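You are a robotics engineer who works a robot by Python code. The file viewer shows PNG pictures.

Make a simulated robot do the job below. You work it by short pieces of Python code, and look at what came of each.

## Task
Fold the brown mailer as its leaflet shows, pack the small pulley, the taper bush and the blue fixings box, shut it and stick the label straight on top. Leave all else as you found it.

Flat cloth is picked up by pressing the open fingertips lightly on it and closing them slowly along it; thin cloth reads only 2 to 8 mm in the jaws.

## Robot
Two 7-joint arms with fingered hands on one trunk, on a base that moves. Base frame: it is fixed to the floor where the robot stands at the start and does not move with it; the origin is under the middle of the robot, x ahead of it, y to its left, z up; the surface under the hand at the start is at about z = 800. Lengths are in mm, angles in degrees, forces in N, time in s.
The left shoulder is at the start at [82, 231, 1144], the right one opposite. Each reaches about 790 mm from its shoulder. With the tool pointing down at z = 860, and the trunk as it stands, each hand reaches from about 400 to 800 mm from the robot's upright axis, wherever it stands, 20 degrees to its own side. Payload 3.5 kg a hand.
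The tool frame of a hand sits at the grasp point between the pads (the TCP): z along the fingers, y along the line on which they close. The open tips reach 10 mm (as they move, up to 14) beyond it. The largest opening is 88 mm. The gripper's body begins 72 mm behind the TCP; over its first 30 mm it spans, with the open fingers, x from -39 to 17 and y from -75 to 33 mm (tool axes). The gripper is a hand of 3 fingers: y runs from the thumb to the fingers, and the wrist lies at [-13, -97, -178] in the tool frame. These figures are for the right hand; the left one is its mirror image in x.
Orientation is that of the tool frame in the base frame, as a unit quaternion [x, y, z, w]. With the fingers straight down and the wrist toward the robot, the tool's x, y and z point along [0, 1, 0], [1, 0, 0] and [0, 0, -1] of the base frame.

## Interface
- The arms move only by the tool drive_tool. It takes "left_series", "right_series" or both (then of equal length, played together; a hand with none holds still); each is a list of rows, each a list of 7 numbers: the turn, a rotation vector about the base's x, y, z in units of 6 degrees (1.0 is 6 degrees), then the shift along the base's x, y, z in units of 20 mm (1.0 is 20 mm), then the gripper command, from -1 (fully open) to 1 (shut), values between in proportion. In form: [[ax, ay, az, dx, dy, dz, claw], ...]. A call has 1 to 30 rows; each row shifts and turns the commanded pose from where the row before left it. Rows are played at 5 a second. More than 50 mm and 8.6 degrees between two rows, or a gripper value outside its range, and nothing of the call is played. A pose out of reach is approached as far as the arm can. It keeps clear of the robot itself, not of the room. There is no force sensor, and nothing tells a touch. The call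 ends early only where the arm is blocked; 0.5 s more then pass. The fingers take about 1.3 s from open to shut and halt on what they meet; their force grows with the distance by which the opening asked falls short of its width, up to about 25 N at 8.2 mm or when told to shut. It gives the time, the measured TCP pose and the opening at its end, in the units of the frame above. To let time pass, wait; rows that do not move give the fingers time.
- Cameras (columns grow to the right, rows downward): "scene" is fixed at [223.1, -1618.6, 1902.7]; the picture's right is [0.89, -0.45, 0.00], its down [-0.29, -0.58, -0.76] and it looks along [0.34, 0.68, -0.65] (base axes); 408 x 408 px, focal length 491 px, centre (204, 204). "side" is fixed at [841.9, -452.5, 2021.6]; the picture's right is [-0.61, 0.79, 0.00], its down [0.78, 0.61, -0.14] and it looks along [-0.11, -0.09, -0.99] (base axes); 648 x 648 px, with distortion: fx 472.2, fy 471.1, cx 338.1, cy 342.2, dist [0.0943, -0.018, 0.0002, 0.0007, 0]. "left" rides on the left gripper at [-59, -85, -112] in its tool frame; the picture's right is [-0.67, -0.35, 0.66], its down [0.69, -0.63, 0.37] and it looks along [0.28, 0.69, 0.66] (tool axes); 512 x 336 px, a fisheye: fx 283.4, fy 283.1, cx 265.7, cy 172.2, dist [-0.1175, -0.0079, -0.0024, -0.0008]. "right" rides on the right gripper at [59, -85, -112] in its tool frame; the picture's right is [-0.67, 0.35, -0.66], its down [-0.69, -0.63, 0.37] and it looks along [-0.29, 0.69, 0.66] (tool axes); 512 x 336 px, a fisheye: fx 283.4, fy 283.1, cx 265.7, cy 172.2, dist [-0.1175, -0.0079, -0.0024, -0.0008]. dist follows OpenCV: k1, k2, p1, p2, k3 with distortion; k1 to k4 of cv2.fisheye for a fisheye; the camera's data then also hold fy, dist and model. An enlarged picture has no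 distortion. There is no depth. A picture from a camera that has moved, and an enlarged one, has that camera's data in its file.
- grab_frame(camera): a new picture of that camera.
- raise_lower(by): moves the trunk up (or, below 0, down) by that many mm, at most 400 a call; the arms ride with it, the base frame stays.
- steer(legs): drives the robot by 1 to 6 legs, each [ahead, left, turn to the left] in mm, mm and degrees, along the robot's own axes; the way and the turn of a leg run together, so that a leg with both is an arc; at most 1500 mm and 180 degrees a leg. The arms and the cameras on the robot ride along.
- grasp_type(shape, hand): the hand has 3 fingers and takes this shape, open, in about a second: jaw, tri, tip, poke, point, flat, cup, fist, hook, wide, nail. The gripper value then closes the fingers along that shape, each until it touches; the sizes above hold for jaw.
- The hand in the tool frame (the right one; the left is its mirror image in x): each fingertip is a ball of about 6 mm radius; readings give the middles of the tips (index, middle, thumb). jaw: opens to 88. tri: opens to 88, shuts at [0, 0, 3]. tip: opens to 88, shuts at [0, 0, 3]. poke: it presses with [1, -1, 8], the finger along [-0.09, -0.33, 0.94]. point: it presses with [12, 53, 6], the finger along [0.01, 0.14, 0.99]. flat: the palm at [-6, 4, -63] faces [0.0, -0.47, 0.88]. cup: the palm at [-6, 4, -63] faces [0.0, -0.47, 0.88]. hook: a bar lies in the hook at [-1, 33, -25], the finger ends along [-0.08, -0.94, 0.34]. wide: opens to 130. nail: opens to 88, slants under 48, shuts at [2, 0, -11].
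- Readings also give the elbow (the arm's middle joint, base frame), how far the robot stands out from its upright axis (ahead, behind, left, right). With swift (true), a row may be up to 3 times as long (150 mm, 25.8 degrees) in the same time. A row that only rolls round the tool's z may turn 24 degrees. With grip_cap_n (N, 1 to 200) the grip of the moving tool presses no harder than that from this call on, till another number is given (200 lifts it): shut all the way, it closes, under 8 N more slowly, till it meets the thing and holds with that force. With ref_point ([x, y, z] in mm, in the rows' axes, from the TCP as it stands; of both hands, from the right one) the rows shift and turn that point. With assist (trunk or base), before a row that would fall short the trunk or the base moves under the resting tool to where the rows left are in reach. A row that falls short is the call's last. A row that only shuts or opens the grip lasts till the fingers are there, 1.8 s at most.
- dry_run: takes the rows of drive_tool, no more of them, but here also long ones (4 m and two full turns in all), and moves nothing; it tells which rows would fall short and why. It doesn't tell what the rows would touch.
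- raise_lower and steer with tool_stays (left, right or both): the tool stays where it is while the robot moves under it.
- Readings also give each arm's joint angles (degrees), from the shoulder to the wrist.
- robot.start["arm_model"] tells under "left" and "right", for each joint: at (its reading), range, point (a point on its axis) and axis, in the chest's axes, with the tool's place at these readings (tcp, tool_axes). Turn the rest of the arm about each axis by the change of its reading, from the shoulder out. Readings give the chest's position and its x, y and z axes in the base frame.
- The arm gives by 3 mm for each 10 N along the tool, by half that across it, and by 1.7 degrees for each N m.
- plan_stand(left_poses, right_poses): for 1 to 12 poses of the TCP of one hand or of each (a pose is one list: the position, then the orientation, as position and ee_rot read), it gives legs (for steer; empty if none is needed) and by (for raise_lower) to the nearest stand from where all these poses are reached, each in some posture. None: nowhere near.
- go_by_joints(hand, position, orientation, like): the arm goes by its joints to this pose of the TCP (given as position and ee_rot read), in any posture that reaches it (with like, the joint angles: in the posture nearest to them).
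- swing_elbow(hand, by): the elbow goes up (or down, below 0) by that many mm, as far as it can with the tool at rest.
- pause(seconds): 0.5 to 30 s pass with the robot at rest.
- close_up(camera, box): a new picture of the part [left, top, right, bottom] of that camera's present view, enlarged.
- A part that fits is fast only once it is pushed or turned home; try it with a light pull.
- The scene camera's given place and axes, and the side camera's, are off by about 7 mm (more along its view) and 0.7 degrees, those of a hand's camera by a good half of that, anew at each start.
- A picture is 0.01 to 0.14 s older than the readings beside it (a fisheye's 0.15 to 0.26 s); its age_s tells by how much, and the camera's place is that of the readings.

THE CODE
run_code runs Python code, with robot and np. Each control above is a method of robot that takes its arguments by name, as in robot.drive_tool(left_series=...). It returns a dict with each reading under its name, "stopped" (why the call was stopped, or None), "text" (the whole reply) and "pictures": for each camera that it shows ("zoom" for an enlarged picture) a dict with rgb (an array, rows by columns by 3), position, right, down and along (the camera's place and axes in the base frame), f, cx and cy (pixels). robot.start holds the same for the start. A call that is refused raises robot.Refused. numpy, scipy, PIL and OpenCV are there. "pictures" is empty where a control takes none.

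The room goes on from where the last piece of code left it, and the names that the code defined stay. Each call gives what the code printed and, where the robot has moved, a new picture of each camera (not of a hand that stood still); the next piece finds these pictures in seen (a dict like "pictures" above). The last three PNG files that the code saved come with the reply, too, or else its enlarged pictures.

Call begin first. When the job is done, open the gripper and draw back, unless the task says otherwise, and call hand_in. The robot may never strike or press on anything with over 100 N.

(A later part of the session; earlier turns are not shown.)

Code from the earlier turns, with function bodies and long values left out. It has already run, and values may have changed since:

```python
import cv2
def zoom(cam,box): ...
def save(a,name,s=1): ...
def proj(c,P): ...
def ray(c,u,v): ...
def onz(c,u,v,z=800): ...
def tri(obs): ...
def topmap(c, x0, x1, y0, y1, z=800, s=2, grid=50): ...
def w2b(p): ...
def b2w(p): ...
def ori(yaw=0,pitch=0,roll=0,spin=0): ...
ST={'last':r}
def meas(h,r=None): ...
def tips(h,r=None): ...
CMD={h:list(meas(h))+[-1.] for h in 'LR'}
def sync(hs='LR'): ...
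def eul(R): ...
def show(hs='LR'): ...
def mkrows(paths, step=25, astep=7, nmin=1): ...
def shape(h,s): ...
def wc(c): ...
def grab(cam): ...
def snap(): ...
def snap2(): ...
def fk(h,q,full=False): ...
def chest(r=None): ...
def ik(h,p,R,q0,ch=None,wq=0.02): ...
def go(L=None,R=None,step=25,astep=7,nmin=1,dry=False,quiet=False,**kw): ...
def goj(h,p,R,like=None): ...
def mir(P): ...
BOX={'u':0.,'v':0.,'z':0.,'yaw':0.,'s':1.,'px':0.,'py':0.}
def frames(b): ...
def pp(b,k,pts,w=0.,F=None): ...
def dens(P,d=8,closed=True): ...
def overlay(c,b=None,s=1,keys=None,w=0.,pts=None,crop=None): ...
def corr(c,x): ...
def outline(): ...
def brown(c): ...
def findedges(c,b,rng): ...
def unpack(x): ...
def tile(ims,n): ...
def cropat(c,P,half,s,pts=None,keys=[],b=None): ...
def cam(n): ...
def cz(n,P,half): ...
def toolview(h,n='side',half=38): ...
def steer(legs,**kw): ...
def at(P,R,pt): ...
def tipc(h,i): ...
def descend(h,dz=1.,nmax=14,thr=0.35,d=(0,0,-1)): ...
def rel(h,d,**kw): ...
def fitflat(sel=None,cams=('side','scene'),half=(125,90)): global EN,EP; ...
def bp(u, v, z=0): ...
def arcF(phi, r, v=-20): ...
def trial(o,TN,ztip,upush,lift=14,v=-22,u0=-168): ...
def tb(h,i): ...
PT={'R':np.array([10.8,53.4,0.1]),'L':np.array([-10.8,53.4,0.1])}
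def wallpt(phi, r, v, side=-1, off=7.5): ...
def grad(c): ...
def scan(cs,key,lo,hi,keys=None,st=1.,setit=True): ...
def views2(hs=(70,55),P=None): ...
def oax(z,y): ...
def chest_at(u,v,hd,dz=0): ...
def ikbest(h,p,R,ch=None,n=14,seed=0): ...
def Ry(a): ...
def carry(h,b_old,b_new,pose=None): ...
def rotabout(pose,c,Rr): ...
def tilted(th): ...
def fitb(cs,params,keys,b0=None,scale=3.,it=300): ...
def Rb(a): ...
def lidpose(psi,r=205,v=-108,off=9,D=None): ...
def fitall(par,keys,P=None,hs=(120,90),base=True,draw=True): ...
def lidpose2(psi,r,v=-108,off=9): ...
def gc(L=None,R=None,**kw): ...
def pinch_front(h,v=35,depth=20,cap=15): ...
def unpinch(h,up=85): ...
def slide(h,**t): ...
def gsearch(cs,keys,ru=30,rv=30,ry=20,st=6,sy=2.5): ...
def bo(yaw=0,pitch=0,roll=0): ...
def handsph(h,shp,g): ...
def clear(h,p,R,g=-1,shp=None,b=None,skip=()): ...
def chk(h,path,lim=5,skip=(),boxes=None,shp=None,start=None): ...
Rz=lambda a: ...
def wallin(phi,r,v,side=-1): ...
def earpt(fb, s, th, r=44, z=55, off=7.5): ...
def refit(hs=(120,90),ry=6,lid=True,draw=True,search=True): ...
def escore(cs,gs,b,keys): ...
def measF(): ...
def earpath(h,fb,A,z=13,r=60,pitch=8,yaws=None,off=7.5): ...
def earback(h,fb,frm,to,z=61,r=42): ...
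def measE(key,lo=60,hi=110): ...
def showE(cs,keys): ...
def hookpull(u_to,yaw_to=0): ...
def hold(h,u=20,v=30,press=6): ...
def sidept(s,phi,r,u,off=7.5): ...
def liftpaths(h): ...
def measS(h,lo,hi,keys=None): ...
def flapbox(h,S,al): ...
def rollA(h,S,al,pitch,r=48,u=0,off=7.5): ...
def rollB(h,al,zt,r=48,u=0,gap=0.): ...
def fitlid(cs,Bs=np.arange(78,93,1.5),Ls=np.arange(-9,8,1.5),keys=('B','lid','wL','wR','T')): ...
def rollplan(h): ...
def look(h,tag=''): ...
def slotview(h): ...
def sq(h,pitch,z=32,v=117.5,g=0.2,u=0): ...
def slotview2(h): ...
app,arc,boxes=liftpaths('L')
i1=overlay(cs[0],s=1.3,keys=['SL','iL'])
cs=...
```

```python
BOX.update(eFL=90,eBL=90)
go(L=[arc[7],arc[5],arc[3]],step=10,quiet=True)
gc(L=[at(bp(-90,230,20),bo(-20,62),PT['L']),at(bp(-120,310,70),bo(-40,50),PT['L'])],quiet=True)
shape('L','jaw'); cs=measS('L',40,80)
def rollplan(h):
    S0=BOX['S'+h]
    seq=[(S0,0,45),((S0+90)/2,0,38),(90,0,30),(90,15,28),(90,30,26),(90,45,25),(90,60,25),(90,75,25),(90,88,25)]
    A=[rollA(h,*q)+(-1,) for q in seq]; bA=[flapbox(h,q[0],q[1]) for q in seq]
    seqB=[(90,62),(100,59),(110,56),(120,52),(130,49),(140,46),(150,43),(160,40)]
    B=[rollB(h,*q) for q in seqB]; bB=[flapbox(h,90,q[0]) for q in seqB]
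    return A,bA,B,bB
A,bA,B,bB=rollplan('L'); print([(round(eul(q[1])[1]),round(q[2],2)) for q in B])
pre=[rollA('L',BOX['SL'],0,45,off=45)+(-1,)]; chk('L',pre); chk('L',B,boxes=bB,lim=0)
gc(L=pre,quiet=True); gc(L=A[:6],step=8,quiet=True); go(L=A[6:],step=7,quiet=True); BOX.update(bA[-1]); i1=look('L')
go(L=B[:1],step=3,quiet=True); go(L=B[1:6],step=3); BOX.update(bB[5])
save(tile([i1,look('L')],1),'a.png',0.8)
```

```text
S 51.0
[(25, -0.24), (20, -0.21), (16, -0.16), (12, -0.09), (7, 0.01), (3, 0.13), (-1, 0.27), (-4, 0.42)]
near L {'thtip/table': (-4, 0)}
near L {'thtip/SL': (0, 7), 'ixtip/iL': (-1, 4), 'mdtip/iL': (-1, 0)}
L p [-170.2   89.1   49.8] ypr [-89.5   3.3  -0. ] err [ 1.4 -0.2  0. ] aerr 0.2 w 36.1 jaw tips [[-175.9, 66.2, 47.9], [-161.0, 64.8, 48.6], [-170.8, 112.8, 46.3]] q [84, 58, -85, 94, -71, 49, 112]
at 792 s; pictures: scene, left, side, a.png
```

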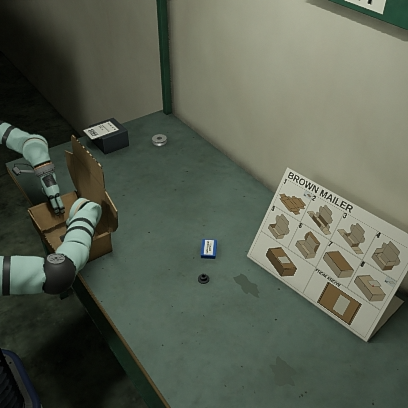

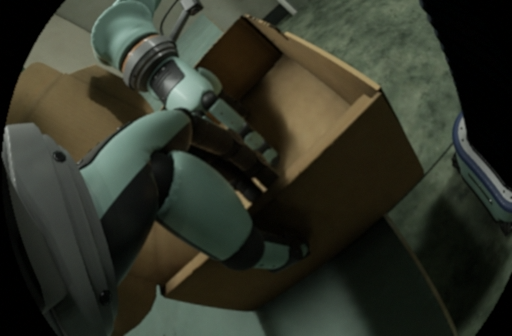

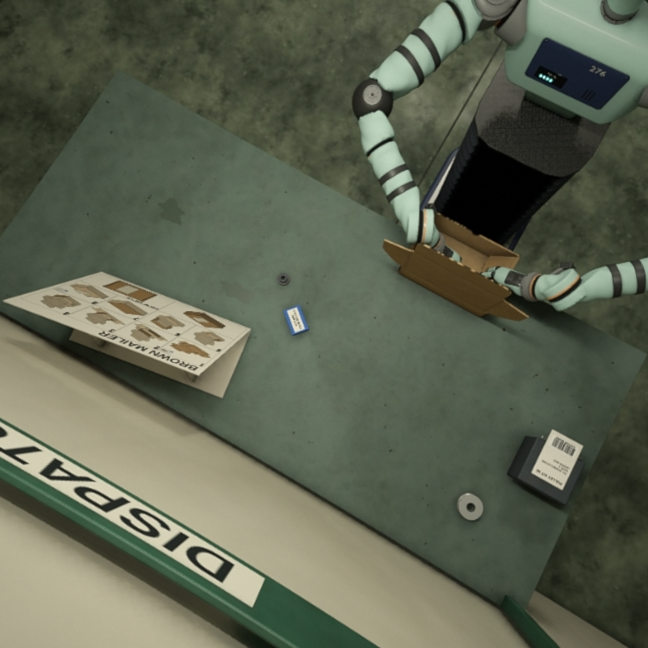

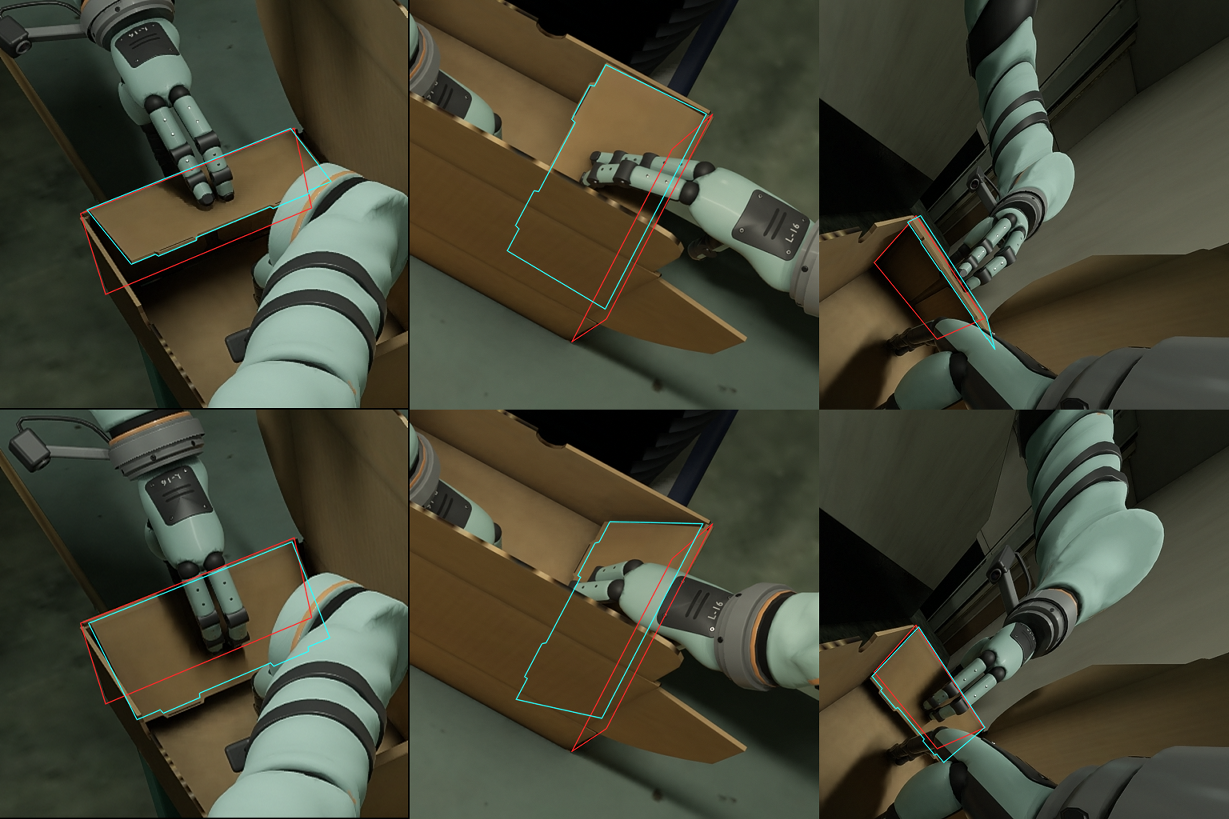

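```python
go(L=B[6:],step=3,quiet=True)
go(L=[sq('L',-8,z=32,v=115.5,g=0.6)],step=1.5); go(L=[sq('L',-8,z=31,v=119,g=1)],step=1.2,grip_cap_n=200); ST['last']=robot.pause(seconds=0.8); show('L')
i1=slotview('L'); i1=(255*(i1/255.)**0.65).astype(np.uint8)
if ST['last']['left_width']<13.5:
    go(L=(None,None,0.2),quiet=True); robot.pause(seconds=0.7)
    gc(L=[(CMD['L'][0]+[0,0,80],),(bp(-10,200,140),bo(-80,0),-1)],step=15); robot.pause(seconds=1.5)
    BOX.update(SL=89.5,rL=90,iL=90)
save(tile([i1,slotview2('L')],1),'a.png',0.8)
```

```text
L p [-171.2   95.6   39. ] ypr [-89.5  -7.5   0.1] err [ 0.4 -4.   7. ] aerr 0.6 w 22.8 jaw tips [[-176.2, 81.1, 35.2], [-161.4, 79.1, 34.8], [-170.5, 112.4, 38.4]] q [90, 55, -93, 94, -80, 52, 121]
L p [-170.9   97.6   40.1] ypr [-89.9  -7.2   0.2] err [ 0.7 -5.5  9.1] aerr 0.8 w 21.0 jaw tips [[-175.5, 82.9, 36.6], [-161.8, 81.9, 35.7], [-171.1, 112.6, 40.5]] q [90, 56, -93, 94, -79, 52, 120]
L p [-170.9   97.6   40.1] ypr [-89.7  -7.1   0.3] err [ 0.7 -5.5  9.1] aerr 1.0 w 21.0 jaw tips [[-175.5, 82.9, 36.6], [-161.7, 81.9, 35.8], [-171.1, 112.6, 40.5]] q [90, 56, -93, 94, -79, 52, 120]
at 797 s; pictures: scene, left, side, a.png
```

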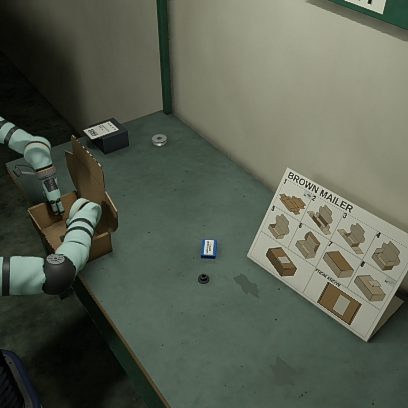

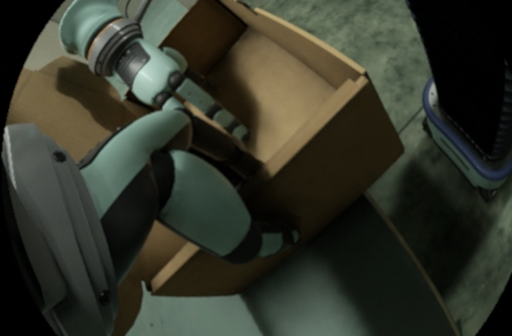

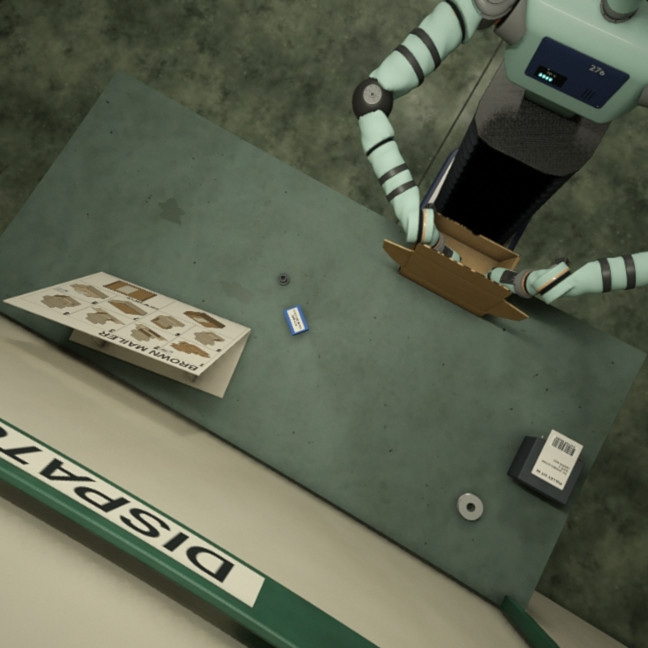

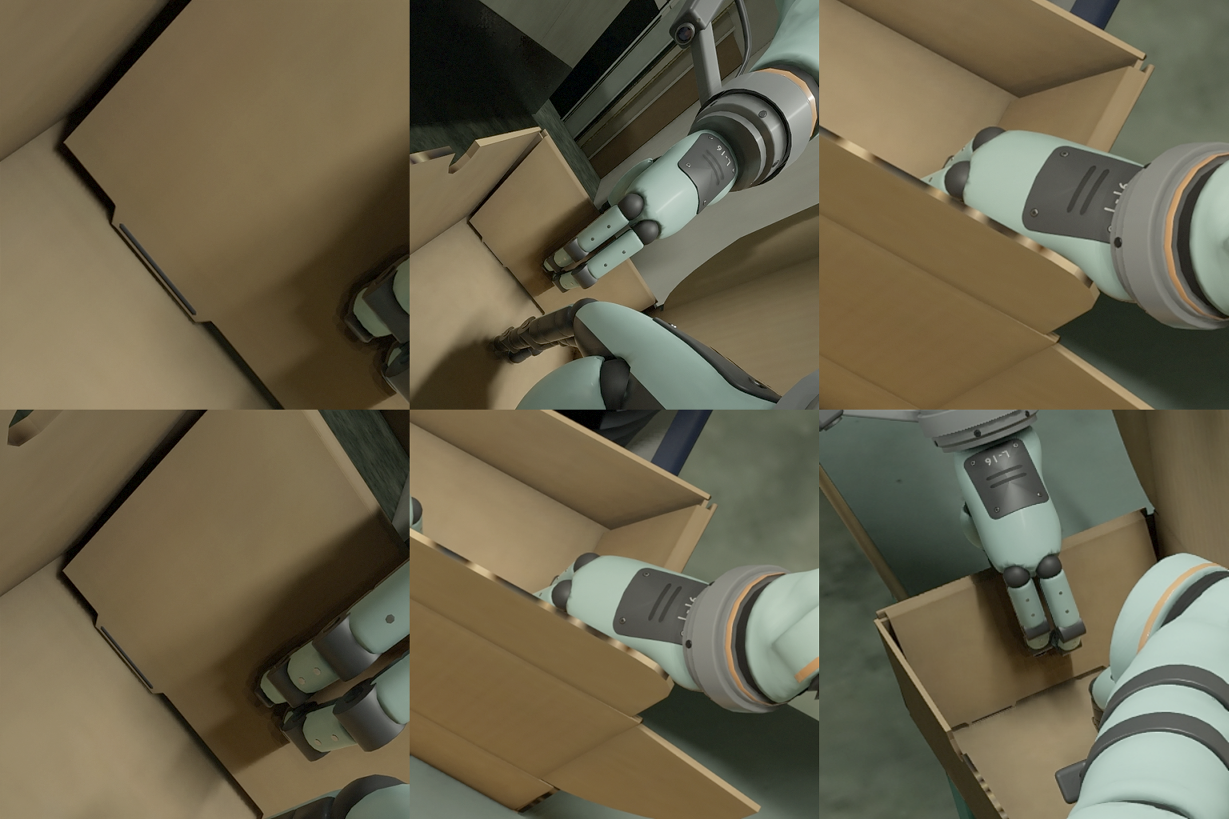

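```python
go(L=[sq('L',-8,z=33,v=115,g=0.2)],nmin=3,quiet=True); ST['last']=robot.pause(seconds=0.6)
go(L=[sq('L',-8,z=29.5,v=113.5,g=0.2)],step=2)
go(L=[sq('L',-8,z=29.5,v=119,g=0.6)],step=1.5); go(L=[sq('L',-8,z=30,v=121,g=1)],step=0.8); ST['last']=robot.pause(seconds=0.8); show('L')
i1=slotview('L'); i1=(255*(i1/255.)**0.65).astype(np.uint8)
save(i1,'a.png',0.8)
```

```text
L p [-171.7   95.9   28.8] ypr [-89.7  -7.8   0.1] err [-0.1 -1.7 -0.7] aerr 0.2 w 35.6 jaw tips [[-176.4, 72.4, 22.0], [-162.0, 71.2, 22.8], [-171.1, 119.6, 29.3]] q [90, 55, -93, 93, -80, 51, 121]
L p [-171.8  101.5   28.8] ypr [-89.9  -7.8   0.1] err [-0.2 -1.5 -0.7] aerr 0.3 w 30.3 jaw tips [[-177.3, 79.1, 22.4], [-163.2, 78.3, 22.3], [-172.3, 116.6, 29.1]] q [89, 55, -93, 93, -80, 51, 120]
L p [-172.2  104.    28.9] ypr [-89.9  -7.7   0.1] err [-0.5 -1.  -1.1] aerr 0.4 w 30.7 jaw tips [[-177.0, 80.6, 22.6], [-161.7, 81.0, 22.4], [-172.6, 119.1, 29.1]] q [89, 56, -93, 94, -80, 51, 120]
L p [-172.2  104.1   28.9] ypr [-89.9  -7.7   0.1] err [-0.5 -0.9 -1.1] aerr 0.4 w 30.8 jaw tips [[-177.0, 80.7, 22.6], [-162.0, 78.4, 22.6], [-172.6, 119.2, 29.1]] q [89, 56, -93, 94, -80, 51, 120]
at 807 s; pictures: scene, left, side, a.png
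```

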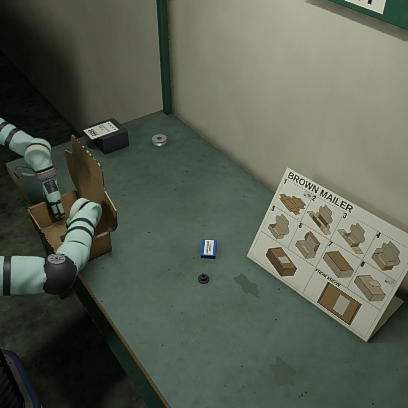

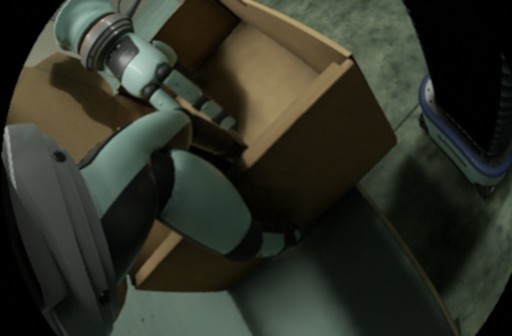

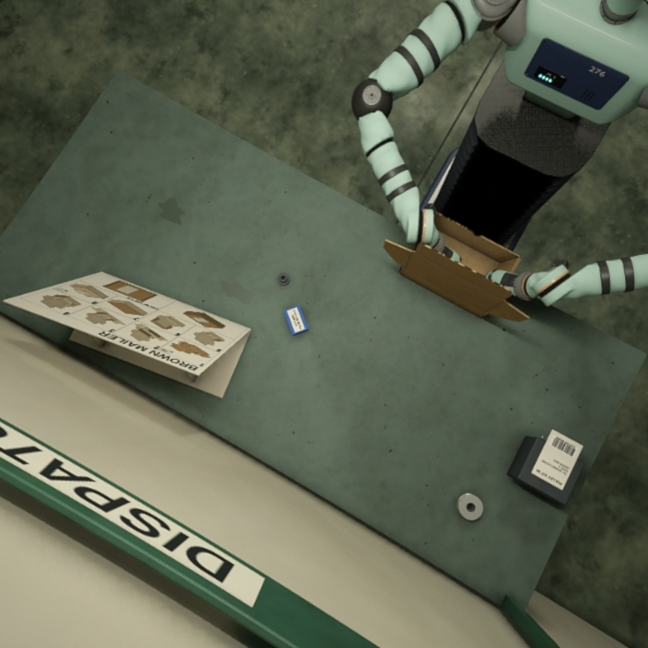

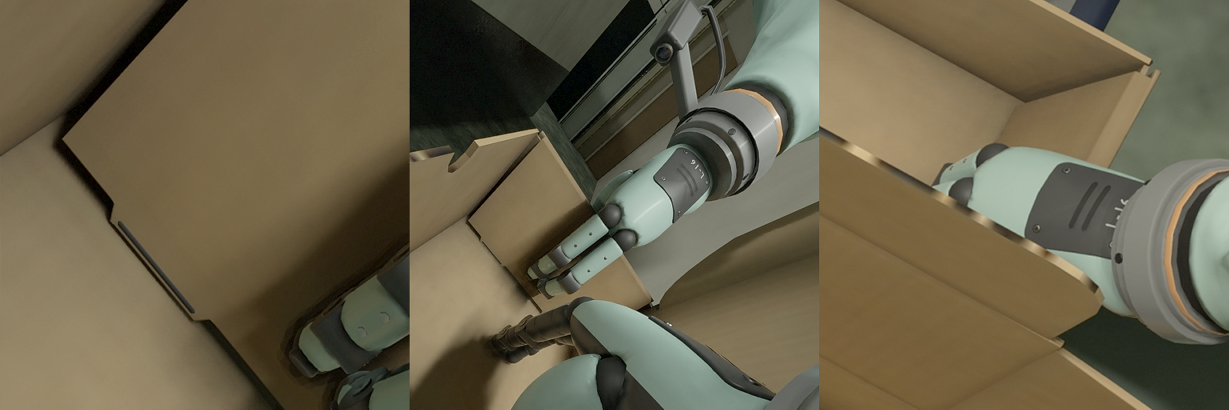

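```python
for dz,v in ((2.5,119.5),(5,118.5),(7.5,118.5)):
    go(L=[sq('L',-8,z=30+dz,v=v,g=1)],step=1.2,quiet=True); ST['last']=robot.pause(seconds=0.5); show('L')
    if ST['last']['left_width']<14: break
i1=slotview('L'); i1=(255*(i1/255.)**0.65).astype(np.uint8)
save(i1,'a.png',0.8)
```

```text
L p [-172.3  103.2   30.1] ypr [-89.9  -7.8   0.1] err [-0.6 -0.3 -2.4] aerr 0.3 w 25.4 jaw tips [[-177.5, 82.7, 24.1], [-161.8, 81.5, 23.0], [-173.2, 116.7, 29.5]] q [90, 56, -93, 94, -80, 51, 120]
L p [-171.   104.3   32.4] ypr [-89.7  -7.8   0.1] err [ 0.6  1.8 -2.6] aerr 0.2 w 10.5 jaw tips [[-177.8, 94.7, 28.1], [-162.5, 93.0, 28.8], [-172.2, 110.4, 31.6]] q [90, 56, -93, 94, -80, 51, 120]
at 813 s; pictures: scene, left, side, a.png
```

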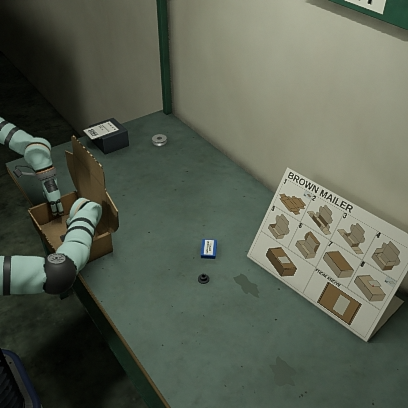

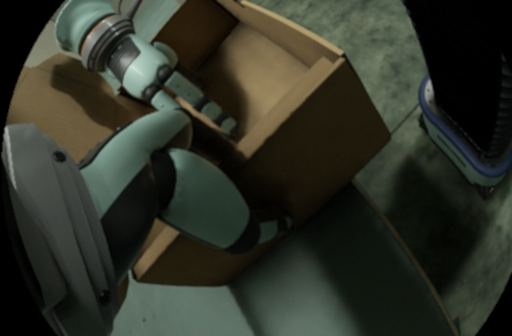

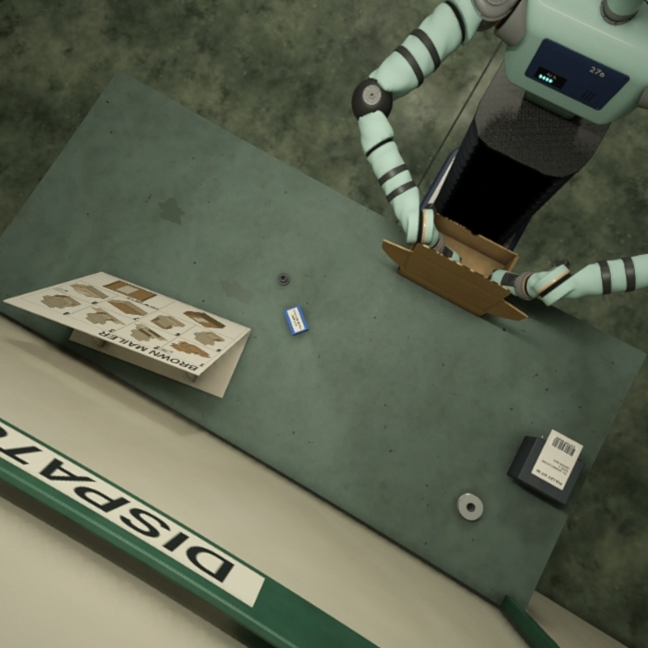

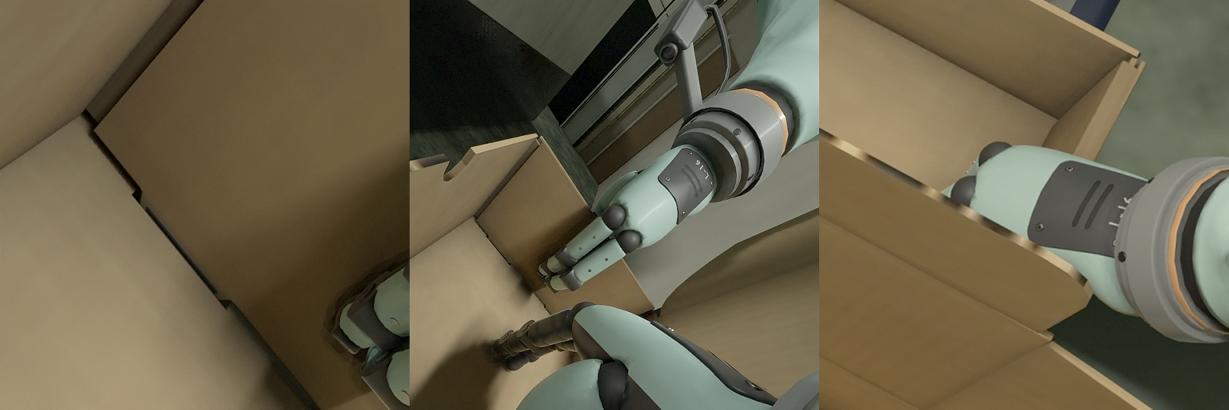

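```python
go(L=[sq('L',-8,z=28.5,v=119.5,g=1)],step=1.5); robot.pause(seconds=0.5)
go(L=[sq('L',-8,z=31,v=119.5,g=0.2)],nmin=3,quiet=True); robot.pause(seconds=0.7)
gc(L=[(CMD['L'][0]+[0,0,80],),(bp(-10,200,140),bo(-80,0),-1)],step=15); robot.pause(seconds=1.5)
BOX.update(SL=89.5,rL=90,iL=90)
save(slotview2('L'),'a.png')
```

```text
L p [-170.   104.7   30.9] ypr [-89.7  -7.7   0.4] err [1.7 1.1 2.4] aerr 0.5 w 9.9 jaw tips [[-178.0, 95.0, 26.9], [-160.6, 95.1, 27.4], [-171.2, 110.7, 30.1]] q [89, 56, -93, 93, -80, 51, 120]
L p [-181.   184.6  138.5] ypr [-79.7   0.2   0.1] err [ 1.1  0.6 -1.5] aerr 0.3 w 85.8 jaw tips [[-177.9, 135.1, 136.8], [-162.6, 138.5, 135.7], [-190.8, 234.0, 137.7]] q [92, 78, -87, 104, -69, 55, 116]
at 822 s; pictures: scene, left, side, a.png
```

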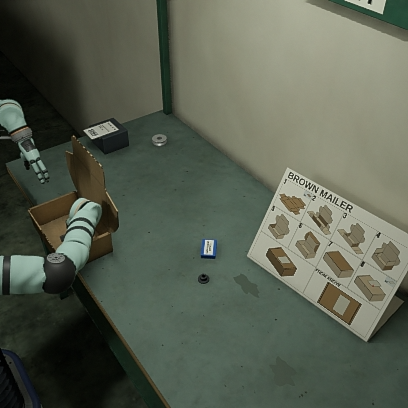

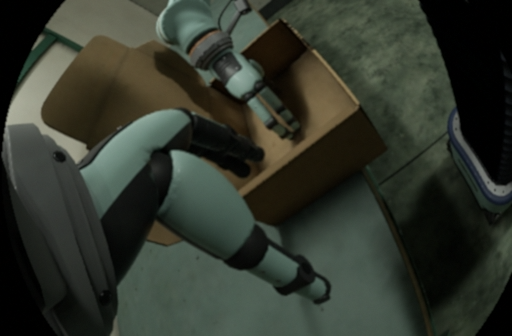

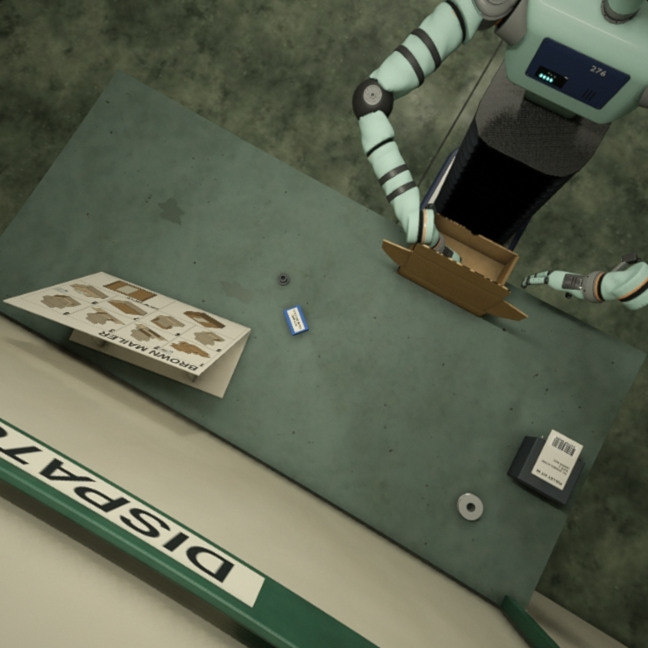

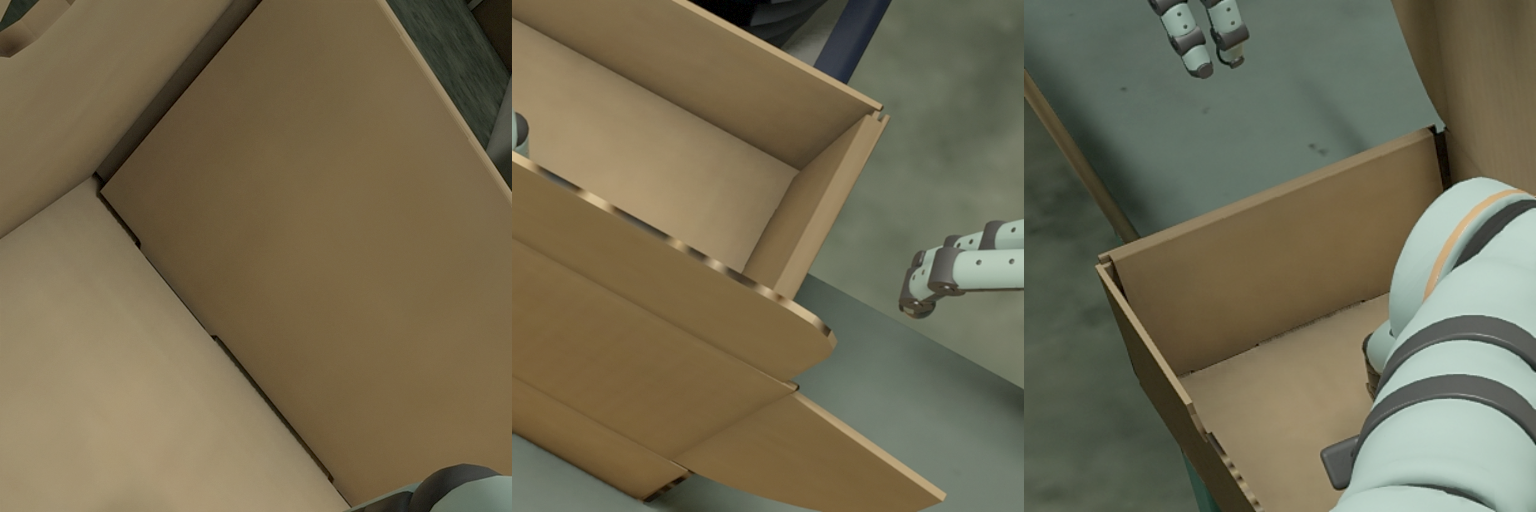

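```python
BK=['base','SL','SR','rL','rR']
gc(R=[(bp(0,-30,12),),(bp(-5,-35,125),),(bp(0,-119.5,130),bo(90,-8),0.1)],step=15,quiet=True)
cs=refit(search=False,lid=False,draw=False); fitlid(cs)
def grip2(z=50,cap=10,u=0):
    gc(L=[sq('L',-8,z=130,v=119.5,g=0.1,u=u),sq('L',-8,z=z,v=119.5,g=0.1,u=u)],R=[sq('R',-8,z=130,v=119.5,g=0.1,u=u),sq('R',-8,z=z,v=119.5,g=0.1,u=u)],step=15,quiet=True)
    go(L=(None,None,1),R=(None,None,1),grip_cap_n=cap)
def ungrip2(up=85):
    go(L=(None,None,0.1),R=(None,None,0.1),quiet=True,grip_cap_n=200)
    gc(L=(CMD['L'][0]+[0,0,up],),R=(CMD['R'][0]+[0,0,up],),quiet=True,step=15)
grip2()
tgt=dict(BOX,u=-115,yaw=0)
gc(L=carry('L',BOX,tgt),R=carry('R',BOX,tgt),step=6); BOX.update(tgt)
ungrip2()
gc(L=([-190,260,170],ori(-50),-1),R=([-190,-290,170],ori(50),-1),quiet=True)
cs=refit(search=False,lid=False,draw=False); fitlid(cs)
save(tile([overlay(cs[0],s=1.2),overlay(cs[1],s=1.9)],2),'a.png')
```

```text
fit {'u': -169.7, 'v': -18.1, 'yaw': 0.7} 0.503
F 86.0
fit {'B': 84.9, 'lid': 2.2} 0.502
L p [-170.   101.2   48.3] ypr [-89.2  -7.6  -0.3] err [ 1.1 -0.2 -1.7] aerr 0.5 w 5.8 jaw tips [[-173.9, 95.6, 45.0], [-161.2, 95.1, 43.9], [-170.0, 112.2, 47.7]] q [91, 56, -92, 94, -80, 53, 121]
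R p [-169.3 -136.4   49.8] ypr [90.6 -8.6  0.3] err [-1.1  1.2 -0.2] aerr 0.7 w 6.8 jaw tips [[-175.0, -129.4, 44.2], [-159.3, -127.8, 44.9], [-169.0, -145.7, 49.7]] q [81, 56, -77, 93, -92, 66, 118]
L p [-113.9  101.2   48.3] ypr [-90.5  -8.   -0.4] err [ 1.1 -0.2 -1.7] aerr 0.5 w 5.8 jaw tips [[-118.4, 94.9, 44.0], [-104.6, 94.2, 44.1], [-114.5, 111.7, 46.9]] q [91, 49, -90, 76, -75, 62, 106]
R p [-113.5 -135.1   51. ] ypr [90.  -8.7  0.2] err [1.5 2.6 1. ] aerr 0.8 w 3.7 jaw tips [[-119.1, -128.0, 45.4], [-104.6, -128.0, 46.4], [-114.7, -144.2, 49.7]] q [83, 48, -77, 76, -89, 70, 107]
fit {'u': -115.9, 'v': -16.7, 'yaw': -0.3} 0.571
F 86.0
fit {'B': 85.0, 'lid': 1.1} 0.515
at 846 s; pictures: scene, right, left, side, a.png
```

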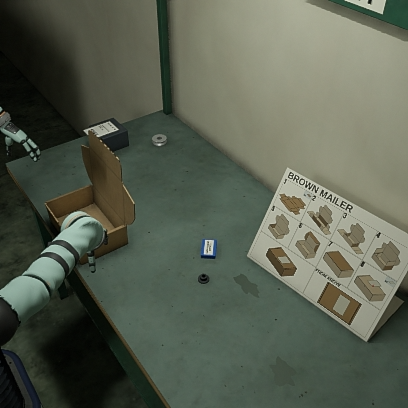

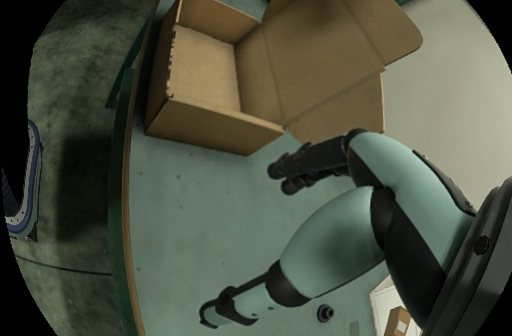

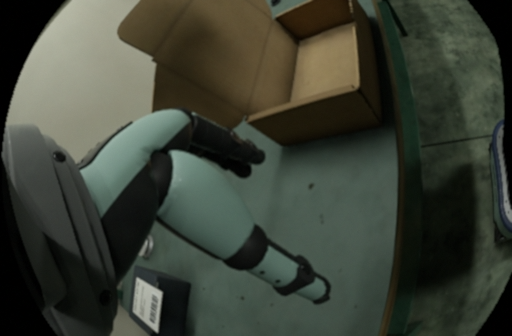

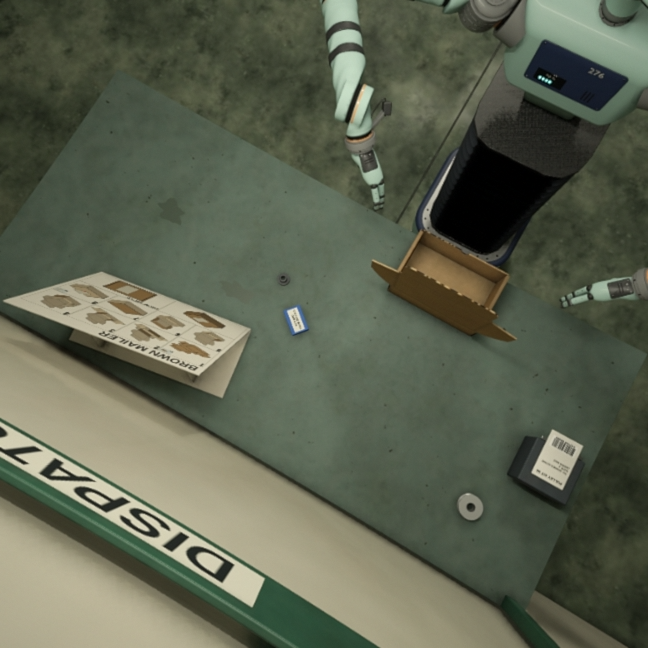

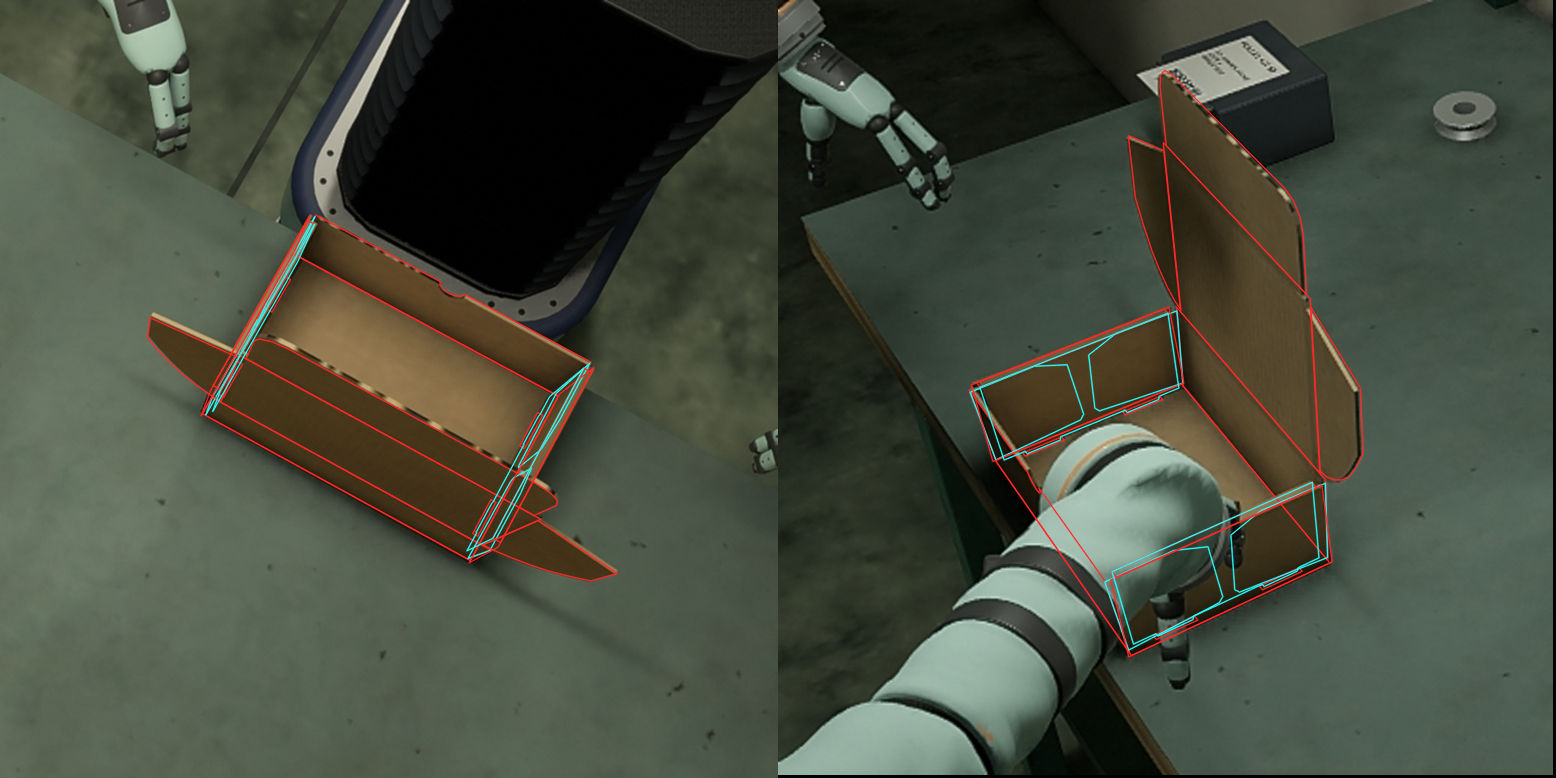

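```python
s=cam('scene'); d=cam('side')
from PIL import Image
Image.fromarray(s['rgb']).resize((816,816),Image.LANCZOS).save('a.png')
Image.fromarray(d['rgb']).resize((1296,1296),Image.LANCZOS).save('b.png')
```

```text
at 848 s; pictures: a.png, b.png
```

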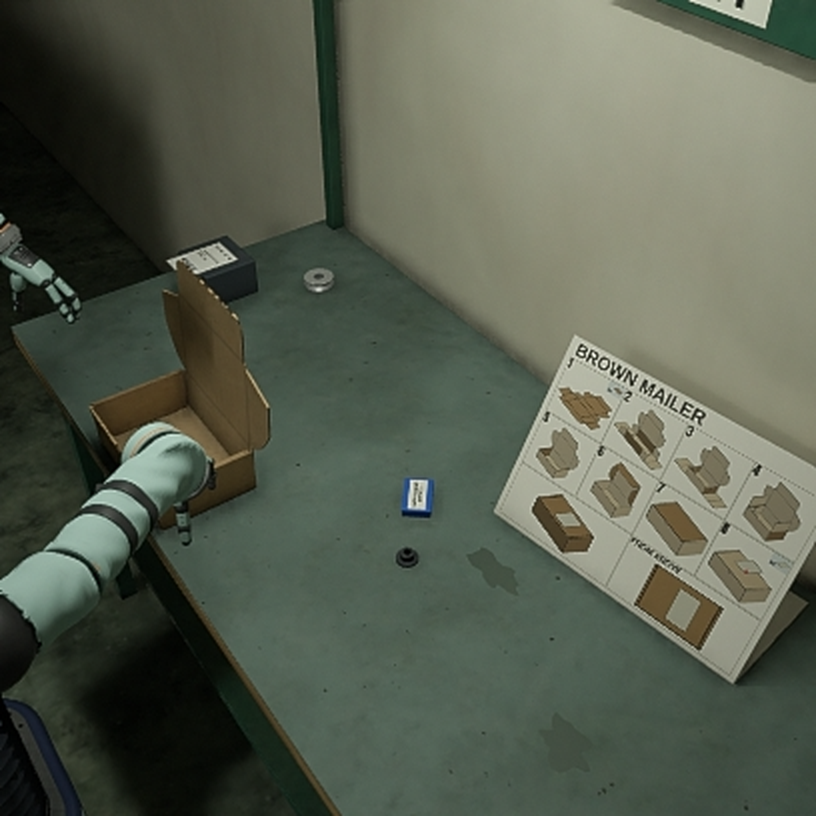

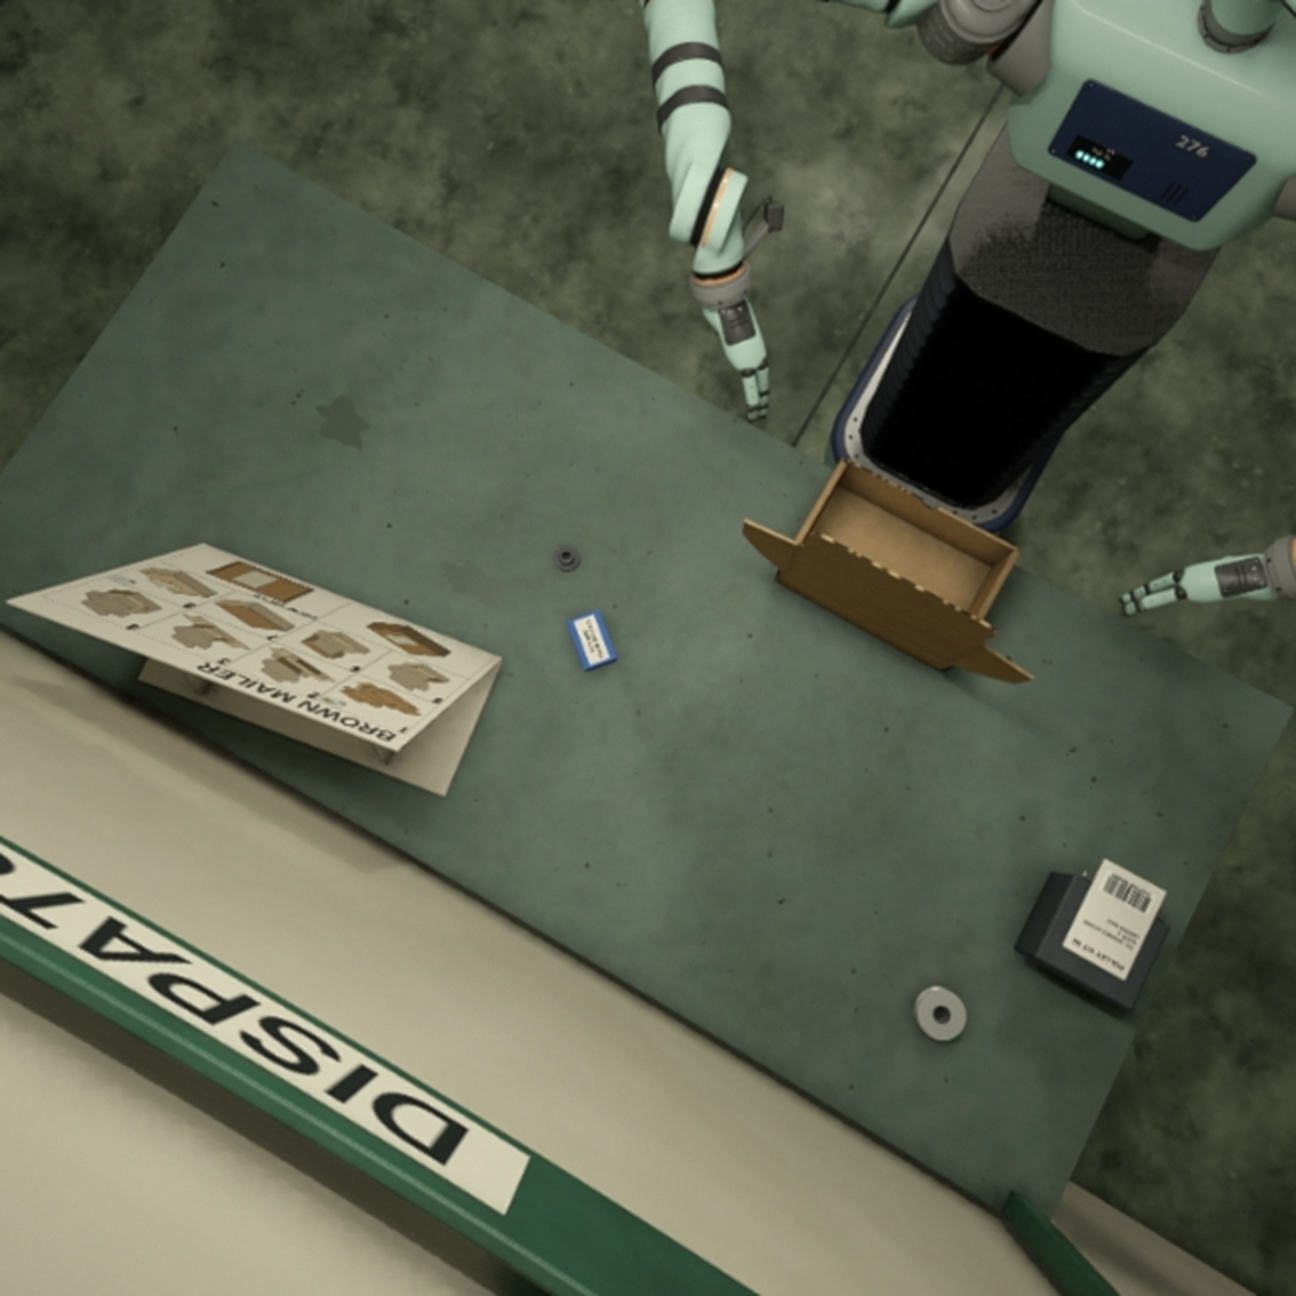

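```python
Z={}
for k,P in dict(pul=(345,300,10),bush=(70,-395,10),blue=(150,-310,10)).items():
    Z[k]=(cz('side',P,28),cz('scene',P,22))
ims=[]
for k in Z:
    ims+= [cv2.resize(Z[k][0]['rgb'],(560,560),interpolation=cv2.INTER_CUBIC),cv2.resize(Z[k][1]['rgb'],(560,560),interpolation=cv2.INTER_CUBIC)]
    print(k,Z[k][0]['rgb'].shape,Z[k][1]['rgb'].shape)
save(tile([ims[0],ims[2],ims[4],ims[1],ims[3],ims[5]],3),'a.png')
print(Z['pul'][0]['position'],Z['pul'][1]['position'])
```

```text
pul (648, 648, 3) (408, 408, 3)
bush (648, 648, 3) (408, 408, 3)
blue (648, 648, 3) (408, 408, 3)
[ 302.2  -98.  1224.3] [ -478.7 -1158.8  1102.1]
at 856 s; pictures: a.png
```

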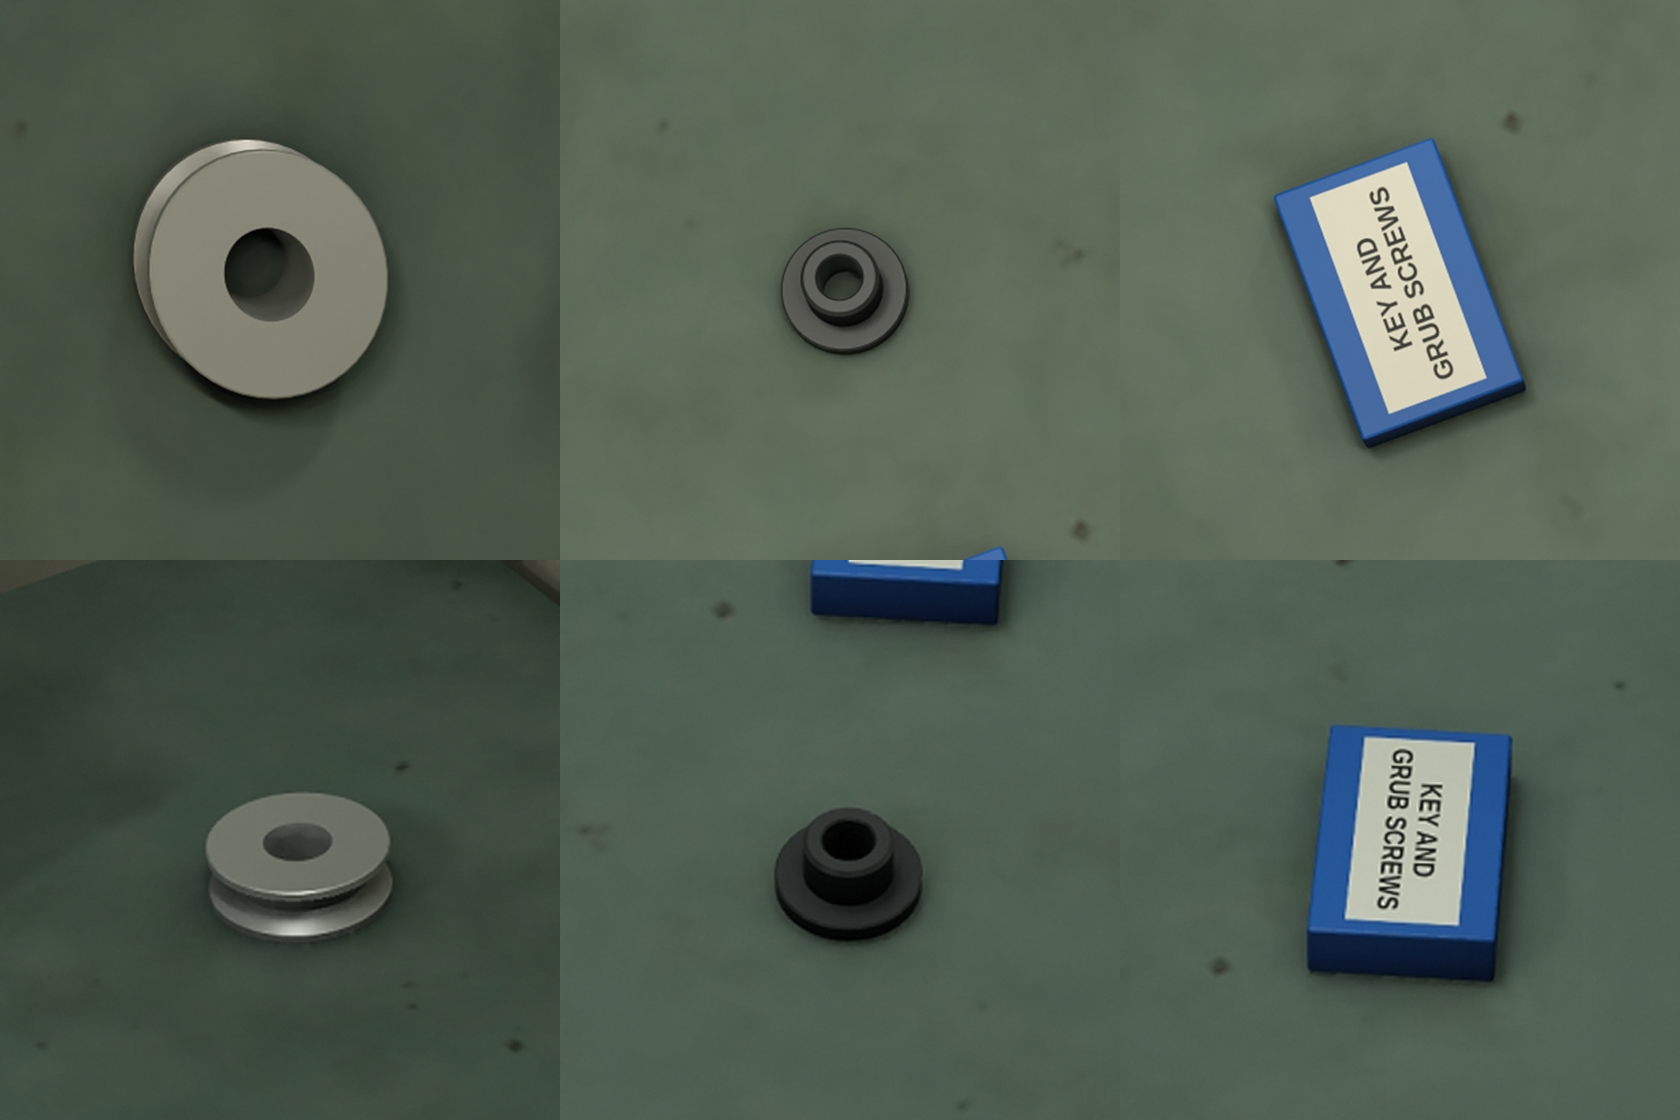

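```python
def px(k,i,x,y):
    col=['pul','bush','blue'].index(k); c=Z[k][i]; s=c['rgb'].shape[0]/560
    return (c,(x-560*col+0.5)*s-0.5,(y-560*i+0.5)*s-0.5)
PUL,e=tri([px('pul',0,269,274),px('pul',1,298,842)]);print('pul',PUL,e)
BUSH,e=tri([px('bush',0,839,277),px('bush',1,849,839)]);print('bush',BUSH,e)
for a,b in [((149,270),(388,280)),((268,149),(272,399))]:
    print('pul d',np.linalg.norm(onz(*px('pul',0,*a),PUL[2])-onz(*px('pul',0,*b),PUL[2])))
print('boss',np.linalg.norm(onz(*px('bush',0,801,277),BUSH[2])-onz(*px('bush',0,877,277),BUSH[2])),'flange',np.linalg.norm(onz(*px('bush',0,782,289),5)-onz(*px('bush',0,908,289),5)))
cor=[((1274,196),(1498,936)),((1433,139),(1309,929)),((1524,381),(1332,726)),((1364,439),(1512,736))]
BC=[]
for a,b in cor:
    p,e=tri([px('blue',0,*a),px('blue',1,*b)]);BC.append(p);print(p,e)
BC=np.array(BC);BLUE=BC.mean(0);print(BLUE,[np.linalg.norm(BC[i]-BC[i-1]) for i in range(4)],[np.degrees(np.arctan2(*(BC[i]-BC[i-1])[1::-1])) for i in range(4)])
print(onz(*px('blue',1,1309,968),0),onz(*px('blue',1,1493,979),0))
print(ST['last']['text'])
```

```text
pul [344.9 291.9  17.6] [0.761472084175369, 0.7614720841754574]
bush [  70.1 -395.7   15.3] [0.35829449497439325, 0.3582944949744796]
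pul d 57.81022930093284
pul d 58.262073274448646
boss 20.05350953195712 flange 33.516349977011245
[ 146.3 -350.8   14.9] [0.9000818551440957, 0.9000818551440779]
[ 112.1 -322.1   13.6] [0.4888552182016197, 0.48885521820167394]
[ 156.5 -269.3   13.1] [0.6074316159723085, 0.6074316159723785]
[ 190.2 -298.    13.3] [0.687077975119186, 0.6870779751191602]
[ 151.3 -310.1   13.7] [np.float64(68.70094264720157), np.float64(44.62804978354016), np.float64(68.93492700222046), np.float64(44.33463818219075)] [np.float64(-129.7916207574321), np.float64(139.91445011040292), np.float64(49.9776322236121), np.float64(-40.408643761781775)]
[ 112.5 -322.3    0. ] [ 146.2 -350.8    0. ]
time_s: 838.4
left_position: [298.5, -174.1, 969.8]
left_ee_rot: [0.912, 0.41, 0.001, 0.004]
left_width: 87.2
left_shape: jaw
left_fingertips: [[-5.5, 48.4, 3.1], [8.5, 49.0, 4.0], [0.1, -50.0, 1.5]]
left_joint angles: [96.7, 95.2, -90.8, 114.8, -79.4, 46.6, 149.3]
left_elbow: [-25.3, 11.6, 1213.0]
right_position: [379.2, -716.3, 970.9]
right_ee_rot: [0.272, 0.962, -0.002, -0.003]
right_width: 80.9
right_shape: jaw
right_fingertips: [[4.6, 50.0, 1.9], [-8.6, 50.4, 3.0], [-0.3, -50.1, 0.9]]
right_joint angles: [79.0, 93.4, -68.9, 113.5, -85.4, 54.2, 149.7]
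right_elbow: [122.9, -995.4, 1182.8]
left joints allow a turn about the tool's z of: [340.0, -10.0]
right joints allow a turn about the tool's z of: [10.0, -340.0]
trunk travel left (down, up): [-201.0, 254.0]
robot x, y, heading: [-140.0, -515.6, 8.6]
stands out: [540.0, 255.0, 581.0, 584.0]
chest position: [-115.8, -511.7, 1120.3]
chest axes: [[0.9741, 0.1431, -0.1748], [-0.1453, 0.9894, 0.0], [0.173, 0.0254, 0.9846]]
at 856 s; pictures: none, as the robot has not moved
```

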